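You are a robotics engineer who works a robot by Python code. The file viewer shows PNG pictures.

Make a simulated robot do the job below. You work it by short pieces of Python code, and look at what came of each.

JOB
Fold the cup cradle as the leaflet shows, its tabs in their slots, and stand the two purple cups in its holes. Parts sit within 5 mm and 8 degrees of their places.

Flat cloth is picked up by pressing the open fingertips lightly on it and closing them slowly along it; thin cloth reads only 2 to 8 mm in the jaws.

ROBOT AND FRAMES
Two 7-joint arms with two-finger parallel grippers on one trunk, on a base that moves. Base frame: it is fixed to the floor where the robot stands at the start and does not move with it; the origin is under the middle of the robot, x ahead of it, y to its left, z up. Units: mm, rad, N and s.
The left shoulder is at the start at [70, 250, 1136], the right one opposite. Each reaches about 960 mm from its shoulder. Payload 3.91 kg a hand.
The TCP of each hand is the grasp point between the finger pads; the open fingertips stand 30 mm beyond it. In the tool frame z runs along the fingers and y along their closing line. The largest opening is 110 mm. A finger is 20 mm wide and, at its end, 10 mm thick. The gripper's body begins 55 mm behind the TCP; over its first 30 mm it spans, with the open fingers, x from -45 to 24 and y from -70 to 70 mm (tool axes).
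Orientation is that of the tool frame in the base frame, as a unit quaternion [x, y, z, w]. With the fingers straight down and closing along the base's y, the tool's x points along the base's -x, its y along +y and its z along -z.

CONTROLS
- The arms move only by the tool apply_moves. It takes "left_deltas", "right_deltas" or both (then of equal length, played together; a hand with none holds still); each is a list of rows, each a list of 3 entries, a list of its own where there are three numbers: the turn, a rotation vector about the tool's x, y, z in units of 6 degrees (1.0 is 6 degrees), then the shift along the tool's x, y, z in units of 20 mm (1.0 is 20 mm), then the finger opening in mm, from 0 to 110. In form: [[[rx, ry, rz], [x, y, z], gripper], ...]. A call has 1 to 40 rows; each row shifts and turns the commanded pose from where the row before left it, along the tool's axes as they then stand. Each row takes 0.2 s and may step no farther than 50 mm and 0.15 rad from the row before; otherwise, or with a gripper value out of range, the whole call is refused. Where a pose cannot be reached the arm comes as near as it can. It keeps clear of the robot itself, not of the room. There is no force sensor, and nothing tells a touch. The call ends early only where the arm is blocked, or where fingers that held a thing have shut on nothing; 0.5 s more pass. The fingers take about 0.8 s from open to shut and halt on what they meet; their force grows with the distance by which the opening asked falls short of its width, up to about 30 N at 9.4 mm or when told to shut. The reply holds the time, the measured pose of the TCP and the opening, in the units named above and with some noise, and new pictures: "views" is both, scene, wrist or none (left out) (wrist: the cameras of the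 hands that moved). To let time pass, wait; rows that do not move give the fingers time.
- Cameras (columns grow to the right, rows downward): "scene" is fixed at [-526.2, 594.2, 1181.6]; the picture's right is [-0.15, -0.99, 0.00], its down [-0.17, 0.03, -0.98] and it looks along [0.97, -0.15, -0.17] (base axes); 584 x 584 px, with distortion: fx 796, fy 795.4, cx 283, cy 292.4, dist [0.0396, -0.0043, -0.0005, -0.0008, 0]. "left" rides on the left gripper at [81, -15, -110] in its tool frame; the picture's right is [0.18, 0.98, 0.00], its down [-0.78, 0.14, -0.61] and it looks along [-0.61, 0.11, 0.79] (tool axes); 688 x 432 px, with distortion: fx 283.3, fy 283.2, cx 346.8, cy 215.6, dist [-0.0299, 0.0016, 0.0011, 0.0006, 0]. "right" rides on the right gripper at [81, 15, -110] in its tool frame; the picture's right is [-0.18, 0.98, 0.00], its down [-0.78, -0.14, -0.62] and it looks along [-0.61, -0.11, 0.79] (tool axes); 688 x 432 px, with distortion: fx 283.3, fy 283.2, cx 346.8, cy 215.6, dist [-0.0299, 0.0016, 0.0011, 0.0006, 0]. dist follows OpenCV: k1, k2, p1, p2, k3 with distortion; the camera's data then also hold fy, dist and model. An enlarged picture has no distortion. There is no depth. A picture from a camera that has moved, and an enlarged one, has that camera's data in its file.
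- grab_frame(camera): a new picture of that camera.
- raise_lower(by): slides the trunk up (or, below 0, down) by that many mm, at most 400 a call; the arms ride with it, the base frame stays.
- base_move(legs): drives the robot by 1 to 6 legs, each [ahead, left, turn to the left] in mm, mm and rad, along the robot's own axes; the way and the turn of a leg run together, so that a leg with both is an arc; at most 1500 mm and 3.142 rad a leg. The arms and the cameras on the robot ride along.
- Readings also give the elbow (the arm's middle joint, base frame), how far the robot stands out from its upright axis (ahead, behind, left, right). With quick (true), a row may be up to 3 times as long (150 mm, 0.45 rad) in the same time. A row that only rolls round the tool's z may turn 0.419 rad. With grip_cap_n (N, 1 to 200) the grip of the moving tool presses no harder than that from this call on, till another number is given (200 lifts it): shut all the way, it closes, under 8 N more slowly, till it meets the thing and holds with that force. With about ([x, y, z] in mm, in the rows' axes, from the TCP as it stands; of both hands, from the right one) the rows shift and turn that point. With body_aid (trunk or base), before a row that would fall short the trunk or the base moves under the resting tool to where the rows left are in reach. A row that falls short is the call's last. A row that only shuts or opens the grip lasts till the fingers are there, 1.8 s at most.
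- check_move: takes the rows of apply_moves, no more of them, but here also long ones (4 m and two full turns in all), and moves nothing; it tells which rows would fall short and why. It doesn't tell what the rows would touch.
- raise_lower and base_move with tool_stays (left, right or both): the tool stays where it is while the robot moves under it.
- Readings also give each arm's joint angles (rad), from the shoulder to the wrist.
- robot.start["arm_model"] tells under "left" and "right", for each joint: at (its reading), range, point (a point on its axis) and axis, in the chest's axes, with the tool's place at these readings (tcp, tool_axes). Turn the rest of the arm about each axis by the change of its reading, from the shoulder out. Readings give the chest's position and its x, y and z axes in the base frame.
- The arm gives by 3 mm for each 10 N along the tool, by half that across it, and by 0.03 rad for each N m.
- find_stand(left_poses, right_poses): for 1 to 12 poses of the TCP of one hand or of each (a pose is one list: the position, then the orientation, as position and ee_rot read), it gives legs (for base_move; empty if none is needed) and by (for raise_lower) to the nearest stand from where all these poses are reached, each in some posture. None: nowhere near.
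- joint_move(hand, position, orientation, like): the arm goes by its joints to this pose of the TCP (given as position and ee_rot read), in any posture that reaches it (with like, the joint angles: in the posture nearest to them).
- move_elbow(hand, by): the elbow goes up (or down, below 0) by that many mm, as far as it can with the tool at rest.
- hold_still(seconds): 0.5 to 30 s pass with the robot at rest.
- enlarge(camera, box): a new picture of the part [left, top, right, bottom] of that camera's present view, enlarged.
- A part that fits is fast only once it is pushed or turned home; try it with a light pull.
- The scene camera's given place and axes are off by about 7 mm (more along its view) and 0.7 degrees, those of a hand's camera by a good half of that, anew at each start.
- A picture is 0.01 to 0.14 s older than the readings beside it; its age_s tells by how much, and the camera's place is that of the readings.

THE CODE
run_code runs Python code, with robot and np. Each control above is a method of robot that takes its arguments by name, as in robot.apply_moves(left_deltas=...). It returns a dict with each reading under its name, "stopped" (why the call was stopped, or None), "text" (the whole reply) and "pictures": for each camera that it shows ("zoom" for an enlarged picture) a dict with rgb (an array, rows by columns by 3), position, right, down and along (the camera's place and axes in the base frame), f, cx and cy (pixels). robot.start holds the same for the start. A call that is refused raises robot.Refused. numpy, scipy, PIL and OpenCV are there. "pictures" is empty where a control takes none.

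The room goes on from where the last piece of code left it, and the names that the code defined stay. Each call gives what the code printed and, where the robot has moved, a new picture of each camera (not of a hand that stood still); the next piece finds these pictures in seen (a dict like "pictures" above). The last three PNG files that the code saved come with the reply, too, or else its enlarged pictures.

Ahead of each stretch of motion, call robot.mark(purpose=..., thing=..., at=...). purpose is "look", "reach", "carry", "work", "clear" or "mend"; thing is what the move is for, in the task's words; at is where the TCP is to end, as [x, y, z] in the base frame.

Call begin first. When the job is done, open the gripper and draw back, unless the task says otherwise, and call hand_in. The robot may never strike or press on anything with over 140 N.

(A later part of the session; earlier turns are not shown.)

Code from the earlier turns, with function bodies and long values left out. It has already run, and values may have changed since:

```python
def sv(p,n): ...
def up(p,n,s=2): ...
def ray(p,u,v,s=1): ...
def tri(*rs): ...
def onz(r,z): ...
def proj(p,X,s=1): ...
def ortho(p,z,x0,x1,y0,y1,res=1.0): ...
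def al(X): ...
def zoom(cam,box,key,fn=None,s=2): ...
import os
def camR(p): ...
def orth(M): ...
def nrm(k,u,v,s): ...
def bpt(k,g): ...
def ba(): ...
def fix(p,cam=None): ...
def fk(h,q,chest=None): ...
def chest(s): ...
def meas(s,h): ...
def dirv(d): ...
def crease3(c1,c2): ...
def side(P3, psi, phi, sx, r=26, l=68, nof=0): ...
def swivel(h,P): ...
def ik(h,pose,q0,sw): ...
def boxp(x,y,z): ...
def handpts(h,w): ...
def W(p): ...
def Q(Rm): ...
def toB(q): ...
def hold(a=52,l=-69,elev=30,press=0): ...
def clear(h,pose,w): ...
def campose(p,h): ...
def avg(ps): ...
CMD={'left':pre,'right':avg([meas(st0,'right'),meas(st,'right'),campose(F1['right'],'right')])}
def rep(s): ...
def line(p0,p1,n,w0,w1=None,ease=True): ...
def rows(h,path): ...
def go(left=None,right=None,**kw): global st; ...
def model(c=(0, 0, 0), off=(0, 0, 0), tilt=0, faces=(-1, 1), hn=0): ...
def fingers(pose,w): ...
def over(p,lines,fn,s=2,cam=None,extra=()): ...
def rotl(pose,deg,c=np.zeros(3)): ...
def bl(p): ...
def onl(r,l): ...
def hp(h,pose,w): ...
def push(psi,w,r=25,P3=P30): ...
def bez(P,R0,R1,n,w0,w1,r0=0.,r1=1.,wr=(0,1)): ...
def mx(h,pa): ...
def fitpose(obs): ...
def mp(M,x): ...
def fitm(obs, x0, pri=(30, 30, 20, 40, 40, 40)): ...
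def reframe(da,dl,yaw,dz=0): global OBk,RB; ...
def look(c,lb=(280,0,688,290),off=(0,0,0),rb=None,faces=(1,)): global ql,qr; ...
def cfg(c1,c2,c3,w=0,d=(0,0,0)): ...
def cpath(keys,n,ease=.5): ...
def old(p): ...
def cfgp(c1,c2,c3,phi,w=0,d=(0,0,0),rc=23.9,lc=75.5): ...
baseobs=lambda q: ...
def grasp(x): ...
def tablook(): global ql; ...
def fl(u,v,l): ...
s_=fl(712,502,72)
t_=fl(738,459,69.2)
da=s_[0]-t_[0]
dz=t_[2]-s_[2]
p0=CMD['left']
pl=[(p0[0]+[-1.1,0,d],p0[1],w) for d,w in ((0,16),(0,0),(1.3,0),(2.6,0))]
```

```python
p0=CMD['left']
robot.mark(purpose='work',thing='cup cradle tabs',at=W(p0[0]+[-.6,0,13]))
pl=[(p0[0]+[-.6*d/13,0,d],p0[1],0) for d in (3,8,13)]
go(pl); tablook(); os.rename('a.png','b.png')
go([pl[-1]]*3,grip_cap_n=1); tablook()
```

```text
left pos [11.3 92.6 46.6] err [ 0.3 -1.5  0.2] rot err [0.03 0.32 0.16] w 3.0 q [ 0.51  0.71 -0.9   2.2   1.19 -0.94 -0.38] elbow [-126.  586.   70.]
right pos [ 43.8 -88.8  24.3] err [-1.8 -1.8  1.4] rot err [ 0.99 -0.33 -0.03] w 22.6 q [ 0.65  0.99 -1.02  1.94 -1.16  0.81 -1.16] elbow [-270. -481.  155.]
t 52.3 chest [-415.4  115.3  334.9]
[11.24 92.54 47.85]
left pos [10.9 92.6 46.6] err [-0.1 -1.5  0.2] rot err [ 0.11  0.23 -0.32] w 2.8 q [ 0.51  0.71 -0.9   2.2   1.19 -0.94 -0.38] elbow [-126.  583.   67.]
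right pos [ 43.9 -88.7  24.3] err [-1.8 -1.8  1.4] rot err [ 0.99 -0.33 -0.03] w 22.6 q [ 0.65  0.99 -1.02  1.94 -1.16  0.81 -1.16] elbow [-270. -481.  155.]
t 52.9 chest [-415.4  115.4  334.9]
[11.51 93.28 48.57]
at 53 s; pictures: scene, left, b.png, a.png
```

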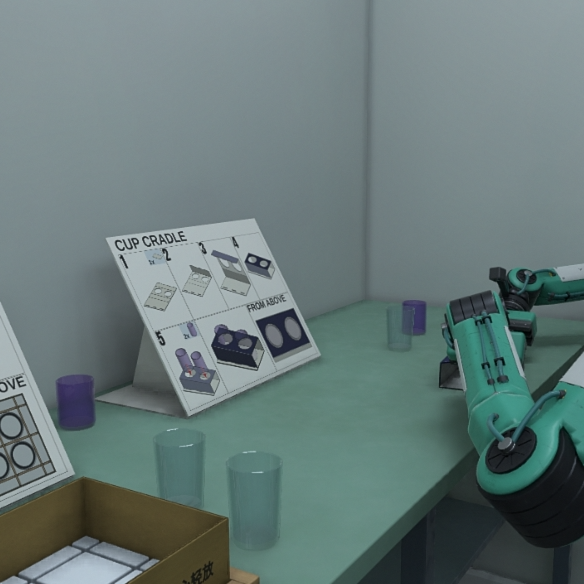

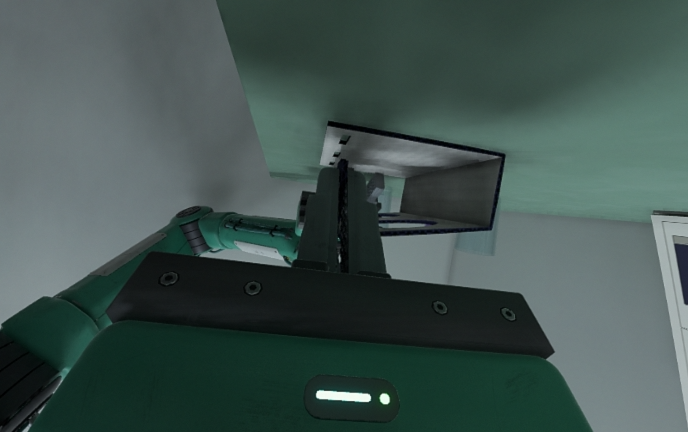

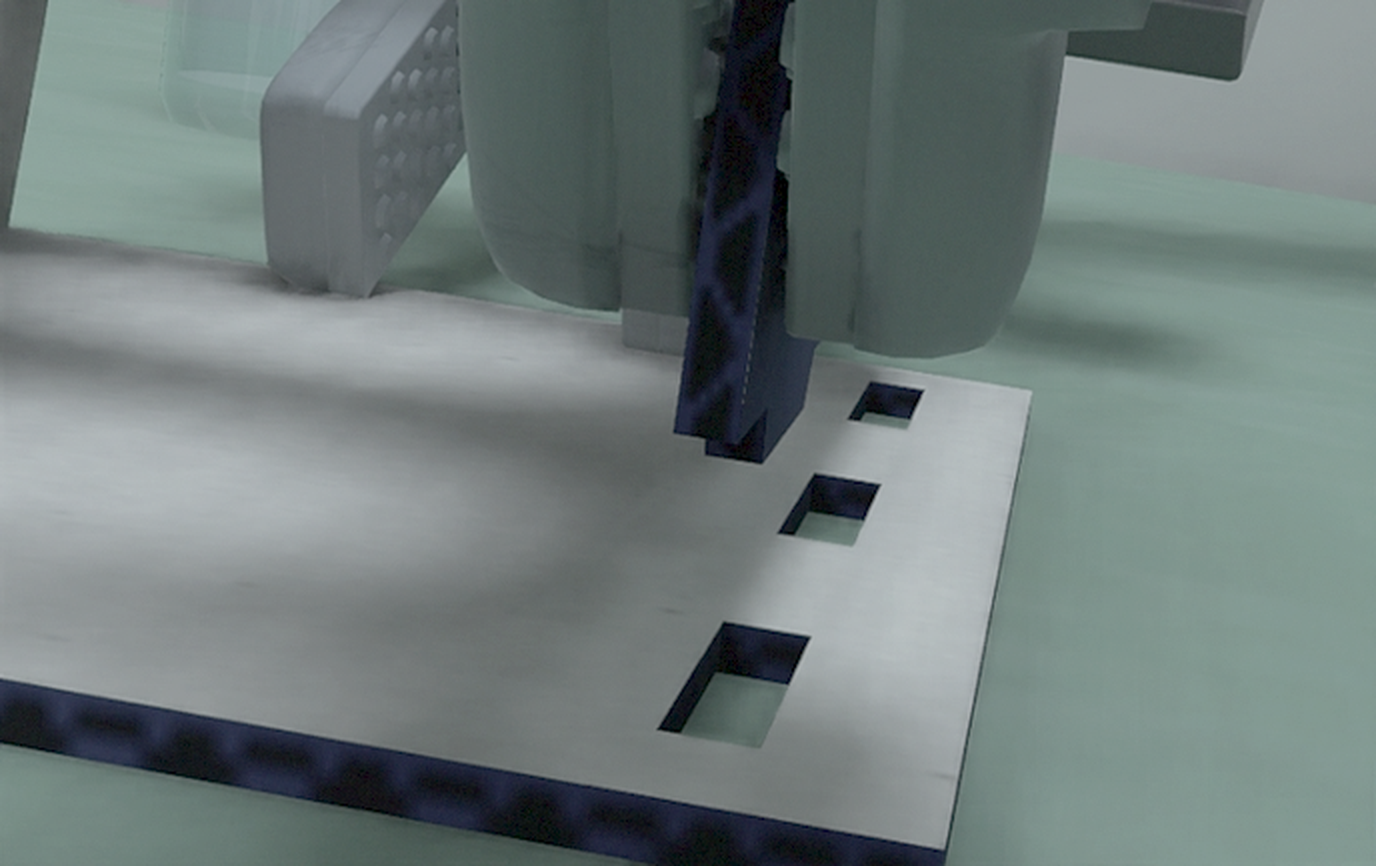

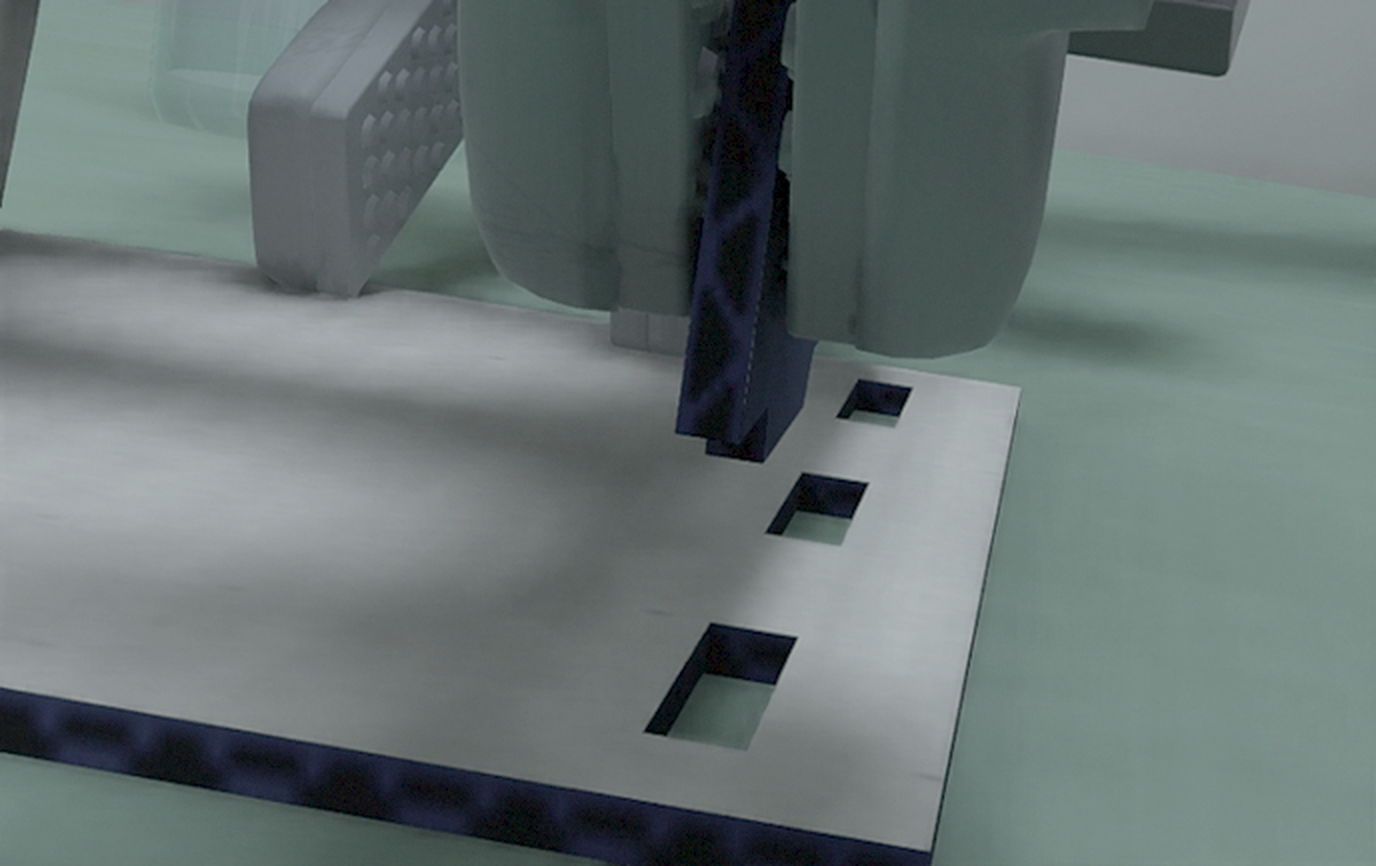

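```python
go([(*CMD['left'],12)]+[(*CMD['left'],12)]*2,grip_cap_n=200); tablook(); os.rename('a.png','c.png')
look((91,79,100),(290,100,530,250),rb=(200,30,500,260))
```

```text
left pos [11.  92.6 46.4] err [ 0.1 -1.5 -0. ] rot err [ 0.09  0.28 -0.23] w 11.9 q [ 0.51  0.71 -0.9   2.2   1.2  -0.94 -0.38] elbow [-126.  583.   67.]
right pos [ 43.9 -88.7  24.3] err [-1.8 -1.8  1.4] rot err [ 0.91 -0.45 -0.1 ] w 22.6 q [ 0.65  0.99 -1.02  1.94 -1.16  0.81 -1.16] elbow [-270. -481.  155.]
t 53.9 chest [-415.6  115.6  334.9]
[11.69 93.21 48.26]
cam poses [11.69 93.21 48.26] [ 44.8  -88.62  24.87]
at 54 s; pictures: scene, left, c.png, a.png, b.png
```

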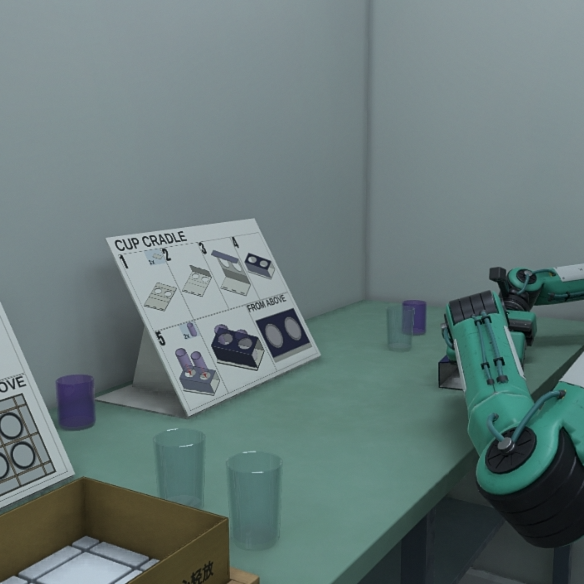

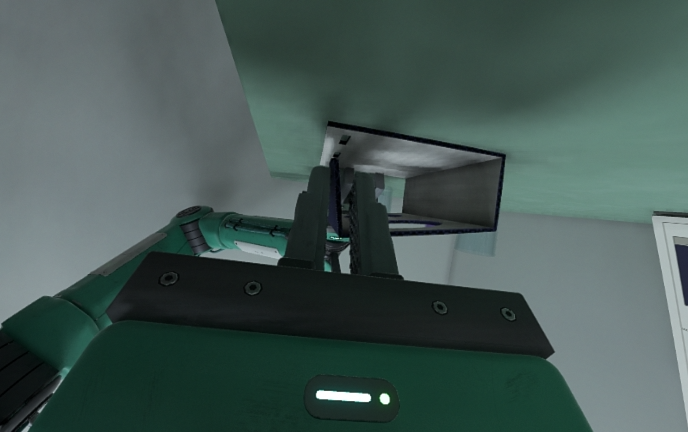

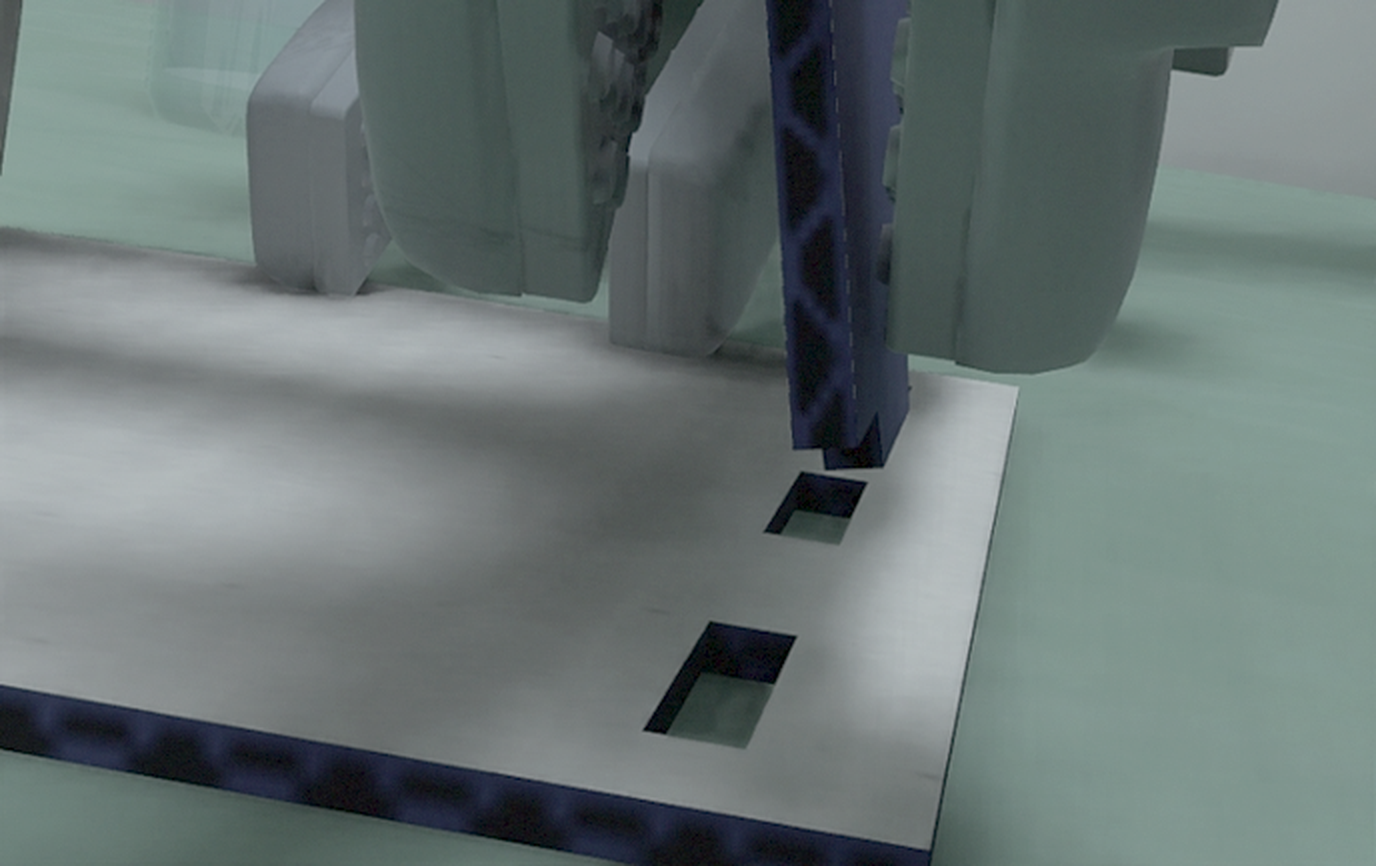

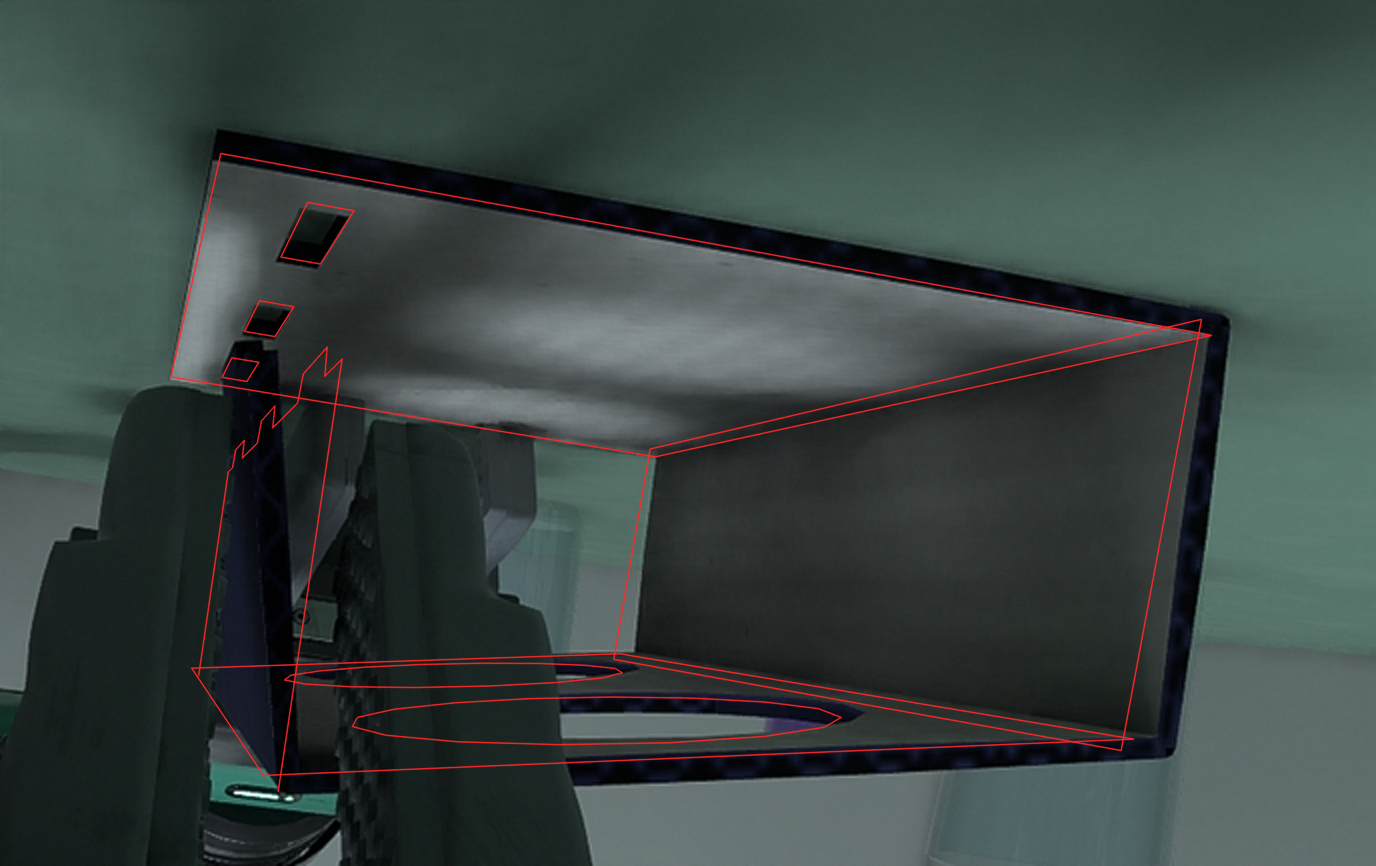

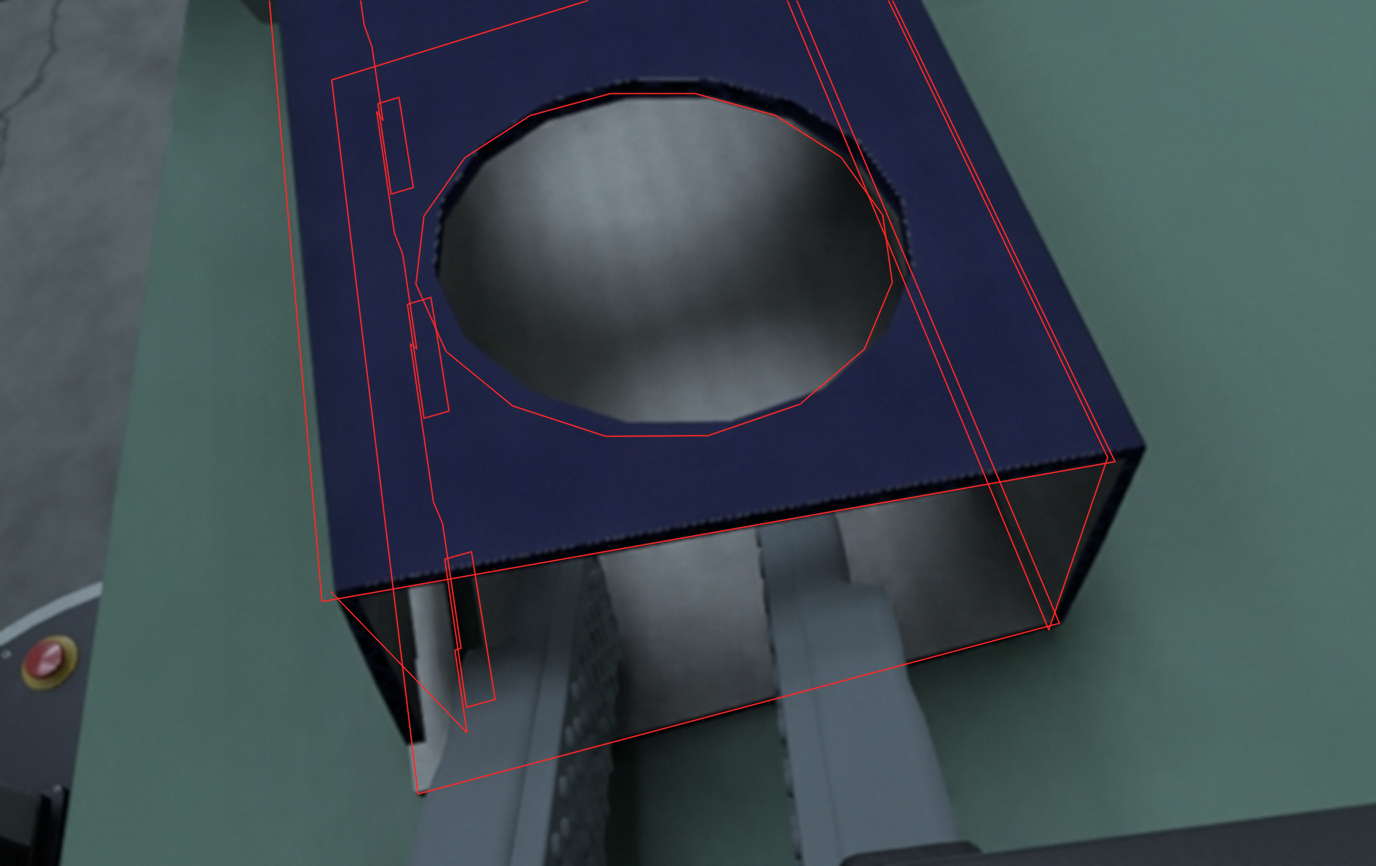

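```python
p0=CMD['left']
pl=[(*p0,0)]+[(p0[0]+[.4*d/10.5,0,-d],p0[1],0) for d in (3,7.5,10.5)]
robot.mark(purpose='work',thing='cup cradle tabs',at=W(p0[0]+[.4,0,-15.5]))
go(pl); tablook()
```

```text
left pos [11.2 93.4 36. ] err [-0.1 -0.7  0.1] rot err [ 0.26  0.28 -0.31] w 2.2 q [ 0.5   0.71 -0.91  2.18  1.2  -0.93 -0.41] elbow [-126.  581.   68.]
right pos [ 43.9 -88.7  24.3] err [-1.8 -1.8  1.4] rot err [ 0.91 -0.45 -0.1 ] w 22.6 q [ 0.65  0.99 -1.02  1.94 -1.16  0.81 -1.16] elbow [-270. -481.  155.]
t 55.3 chest [-415.6  115.6  334.9]
[12.79 92.16 36.47]
at 55 s; pictures: scene, left, a.png
```

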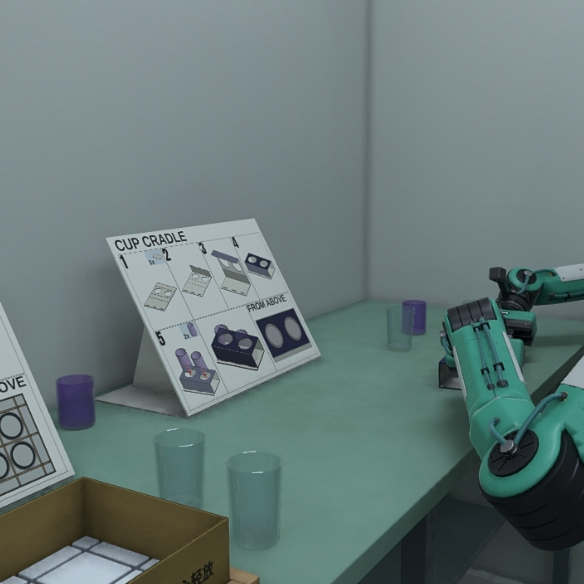

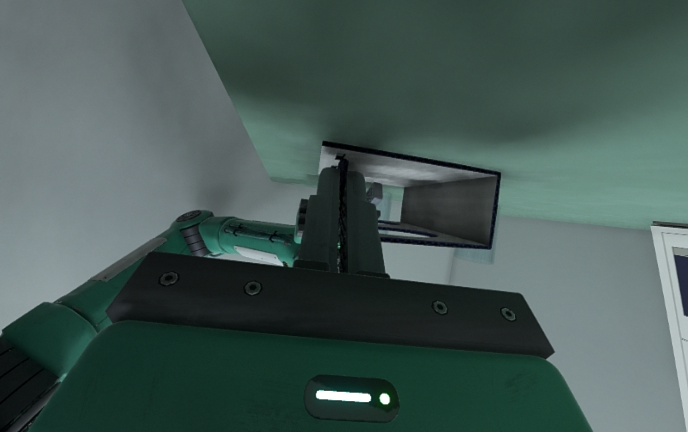

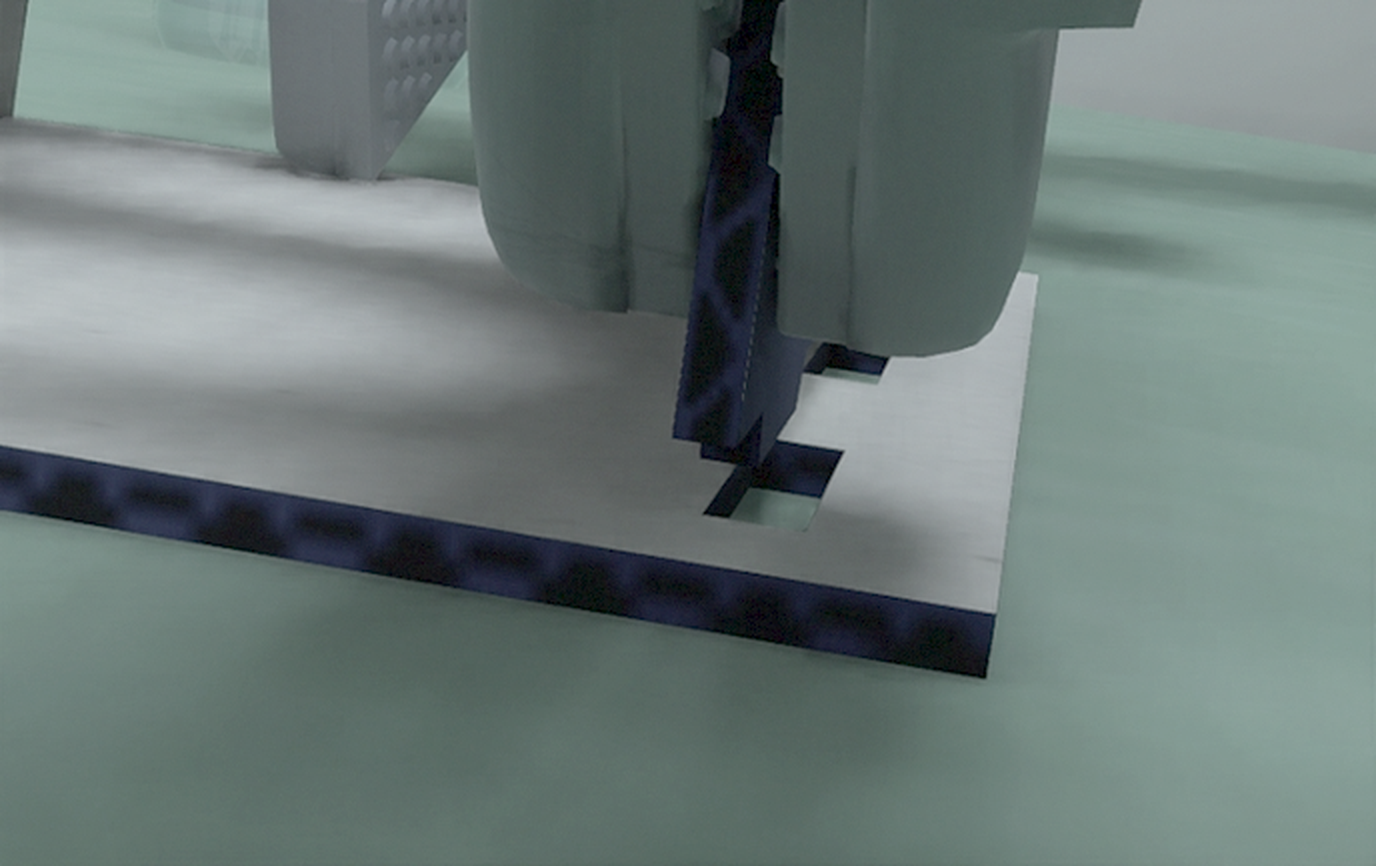

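```python
s_=fl(754,523,72);t_=fl(729,462,69.2);print(s_,t_)
p0=CMD['left']; da=s_[0]-t_[0]; dz=t_[2]-s_[2]
pl=[(p0[0]+[da*k,0,-d],p0[1],0) for k,d in ((.6,.5),(1,dz-.9))]
go(pl); tablook()
```

```text
[10.71 72.    2.29] [12.53 69.2   4.46]
left pos [10.2 94.3 34.1] err [ 0.7  0.2 -0.6] rot err [ 0.23  0.37 -0.36] w 2.2 q [ 0.5   0.71 -0.91  2.18  1.2  -0.93 -0.41] elbow [-131.  584.   64.]
right pos [ 43.9 -88.7  24.3] err [-1.8 -1.8  1.4] rot err [ 0.91 -0.45 -0.1 ] w 22.6 q [ 0.65  0.99 -1.02  1.94 -1.16  0.81 -1.16] elbow [-270. -481.  155.]
t 56.0 chest [-415.5  115.5  334.9]
[11.62 92.88 35.78]
at 56 s; pictures: scene, a.png
```

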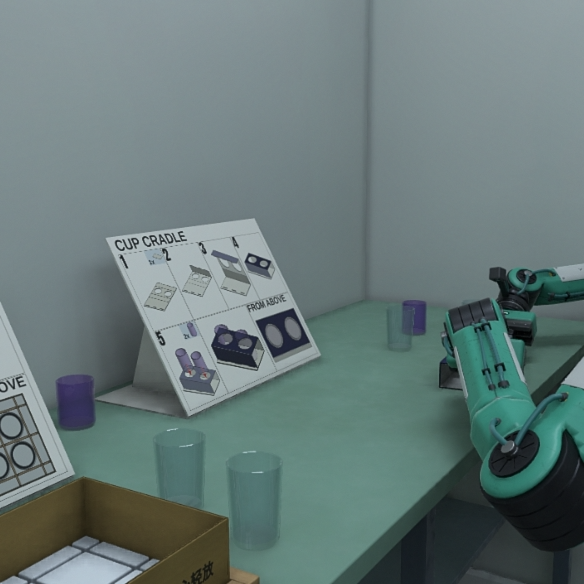

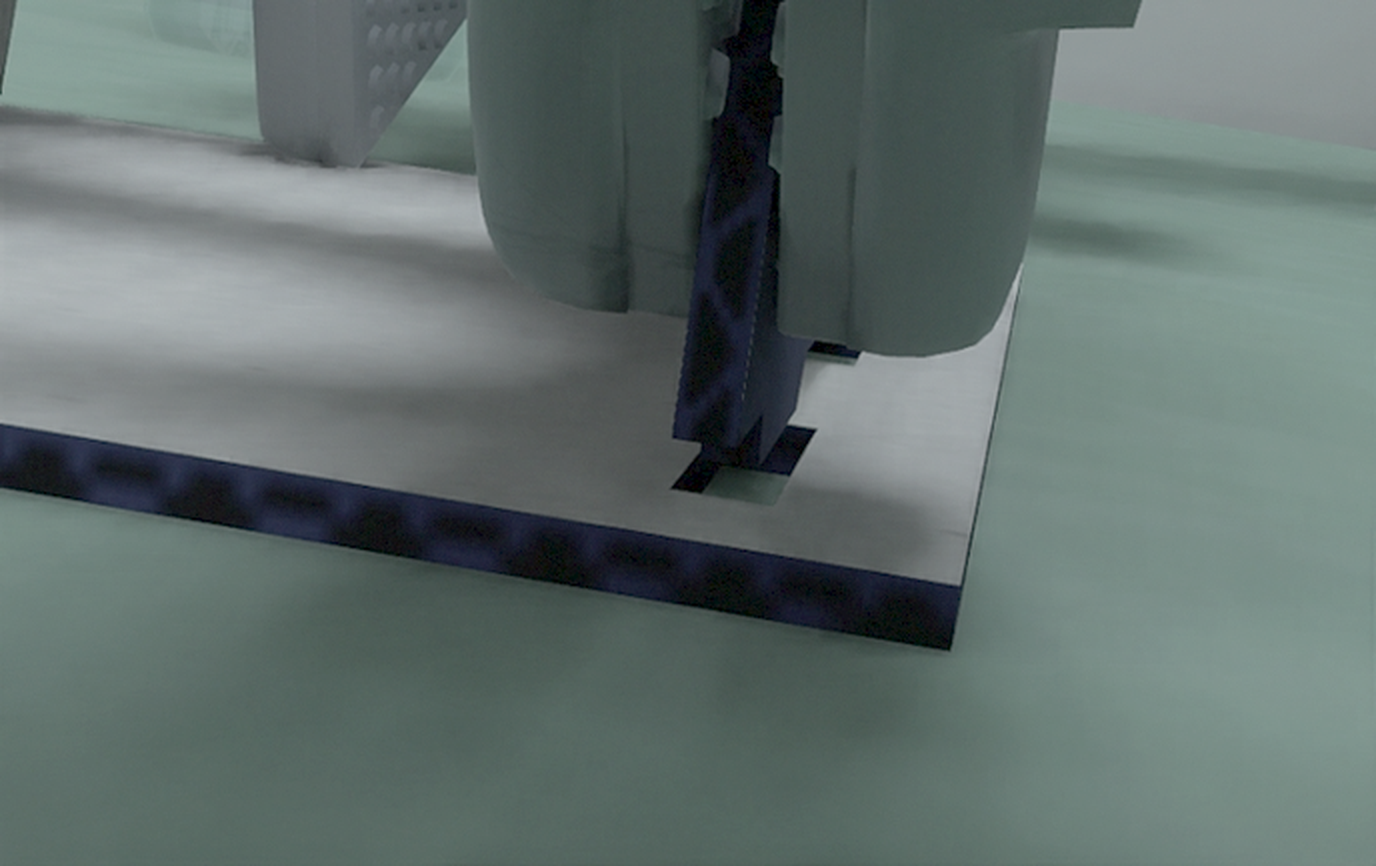

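```python
p0=CMD['left']; dz=1.2
pl=[(p0[0]+[a,0,-d],p0[1],0) for a,d in ((-.2,1),(-.2,dz+2),(-.4,dz+4.5),(-.6,dz+7),(-.8,dz+9),(-.9,dz+10),(-.9,dz+10),(-.9,dz+10),(-.9,dz+10),(-.5,dz+6.5),(-.2,dz+3.6))]
robot.mark(purpose='work',thing='cup cradle tabs',at=W(pl[-1][0]))
go(pl); tablook(); os.rename('a.png','b.png')
p0=CMD['left']
go([(p0[0]+[0,0,d],p0[1],0) for d in (.2,1.2,2.3)],grip_cap_n=1); tablook()
```

```text
left pos [ 7.6 93.9 32. ] err [-1.7 -0.2  2.1] rot err [ 0.   -0.28 -0.22] w 2.2 q [ 0.48  0.71 -0.91  2.18  1.18 -0.91 -0.41] elbow [-135.  585.   63.]
right pos [ 43.8 -88.7  24.3] err [-1.9 -1.7  1.4] rot err [ 0.88 -0.3  -0.14] w 22.6 q [ 0.65  0.99 -1.02  1.94 -1.16  0.81 -1.16] elbow [-270. -481.  155.]
t 58.4 chest [-415.8  115.6  334.5]
[ 8.86 93.64 32.72]
left pos [ 8.8 92.1 32.8] err [-0.5 -2.   0.6] rot err [-0.07  0.29  0.17] w 2.9 q [ 0.48  0.71 -0.91  2.19  1.18 -0.92 -0.4 ] elbow [-135.  585.   63.]
right pos [ 44.  -88.8  24.3] err [-1.7 -1.8  1.4] rot err [ 0.88 -0.3  -0.14] w 22.6 q [ 0.65  0.99 -1.02  1.94 -1.16  0.81 -1.16] elbow [-270. -481.  155.]
t 59.4 chest [-415.3  115.3  334.8]
[ 9.89 92.96 34.07]
at 59 s; pictures: scene, left, b.png, a.png
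```

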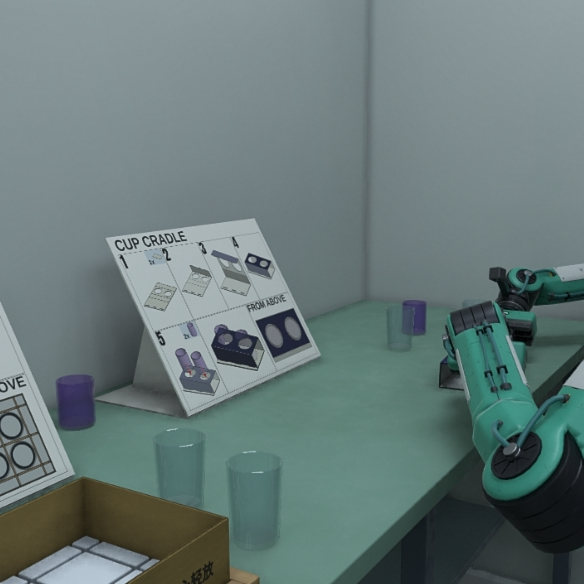

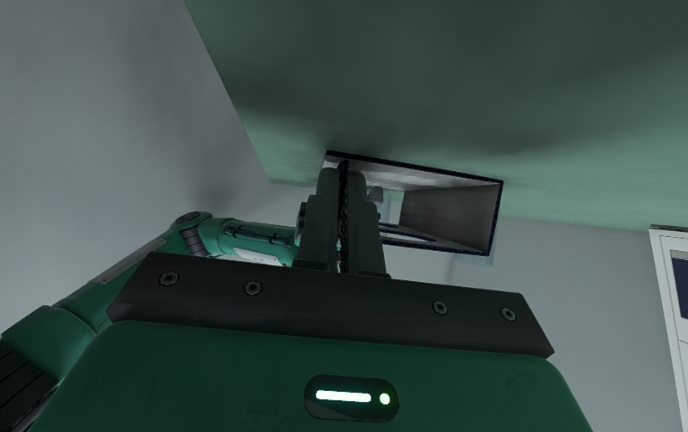

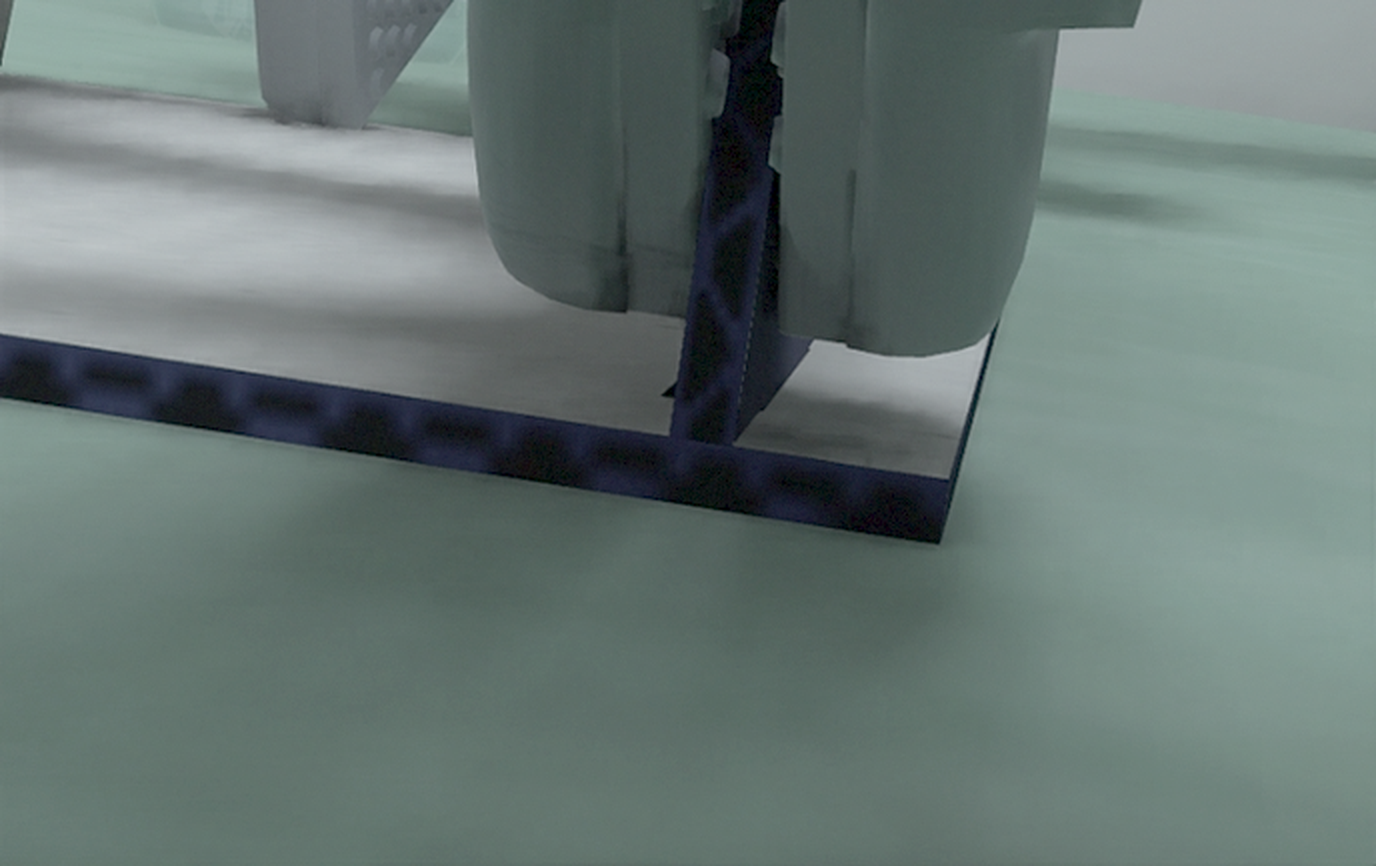

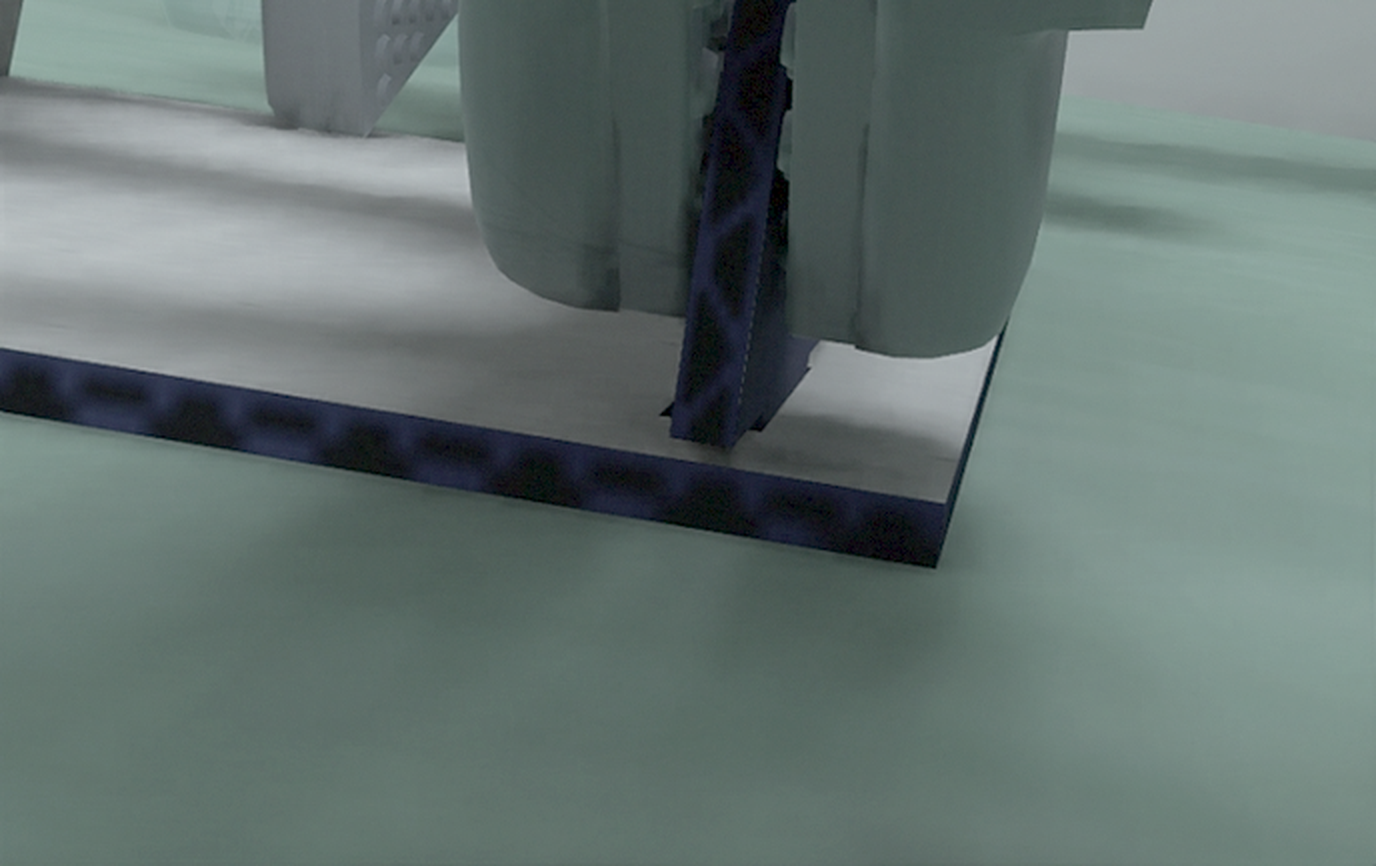

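```python
p0=CMD['left']
pl=[(p0[0]+[a,0,-d],p0[1],w) for a,d,w in ((.3,.5,0),(.5,2.5,0),(.5,5,0),(.5,7,0),(.5,7,0),(.5,7,0),(.5,4,0),(.5,1.8,0),(.5,1.8,16))]
robot.mark(purpose='work',thing='cup cradle tabs',at=W(pl[-1][0]))
go(pl,grip_cap_n=200); tablook(); os.rename('a.png','c.png')
look((90,90,90),(290,120,530,270),rb=(200,30,500,260))
```

```text
left pos [ 9.8 93.5 31.4] err [-0.  -0.5  1. ] rot err [-0.09 -0.15  0.12] w 16.0 q [ 0.48  0.71 -0.91  2.18  1.17 -0.91 -0.41] elbow [-135.  585.   63.]
right pos [ 44.1 -88.6  24.3] err [-1.6 -1.6  1.4] rot err [ 0.99 -0.33 -0.03] w 22.6 q [ 0.65  0.99 -1.02  1.94 -1.16  0.81 -1.16] elbow [-270. -481.  155.]
t 61.7 chest [-415.3  115.6  334.8]
[11.13 93.21 32.33]
cam poses [11.13 93.21 32.33] [ 45.06 -88.52  24.88]
at 62 s; pictures: scene, left, c.png, a.png, b.png
```

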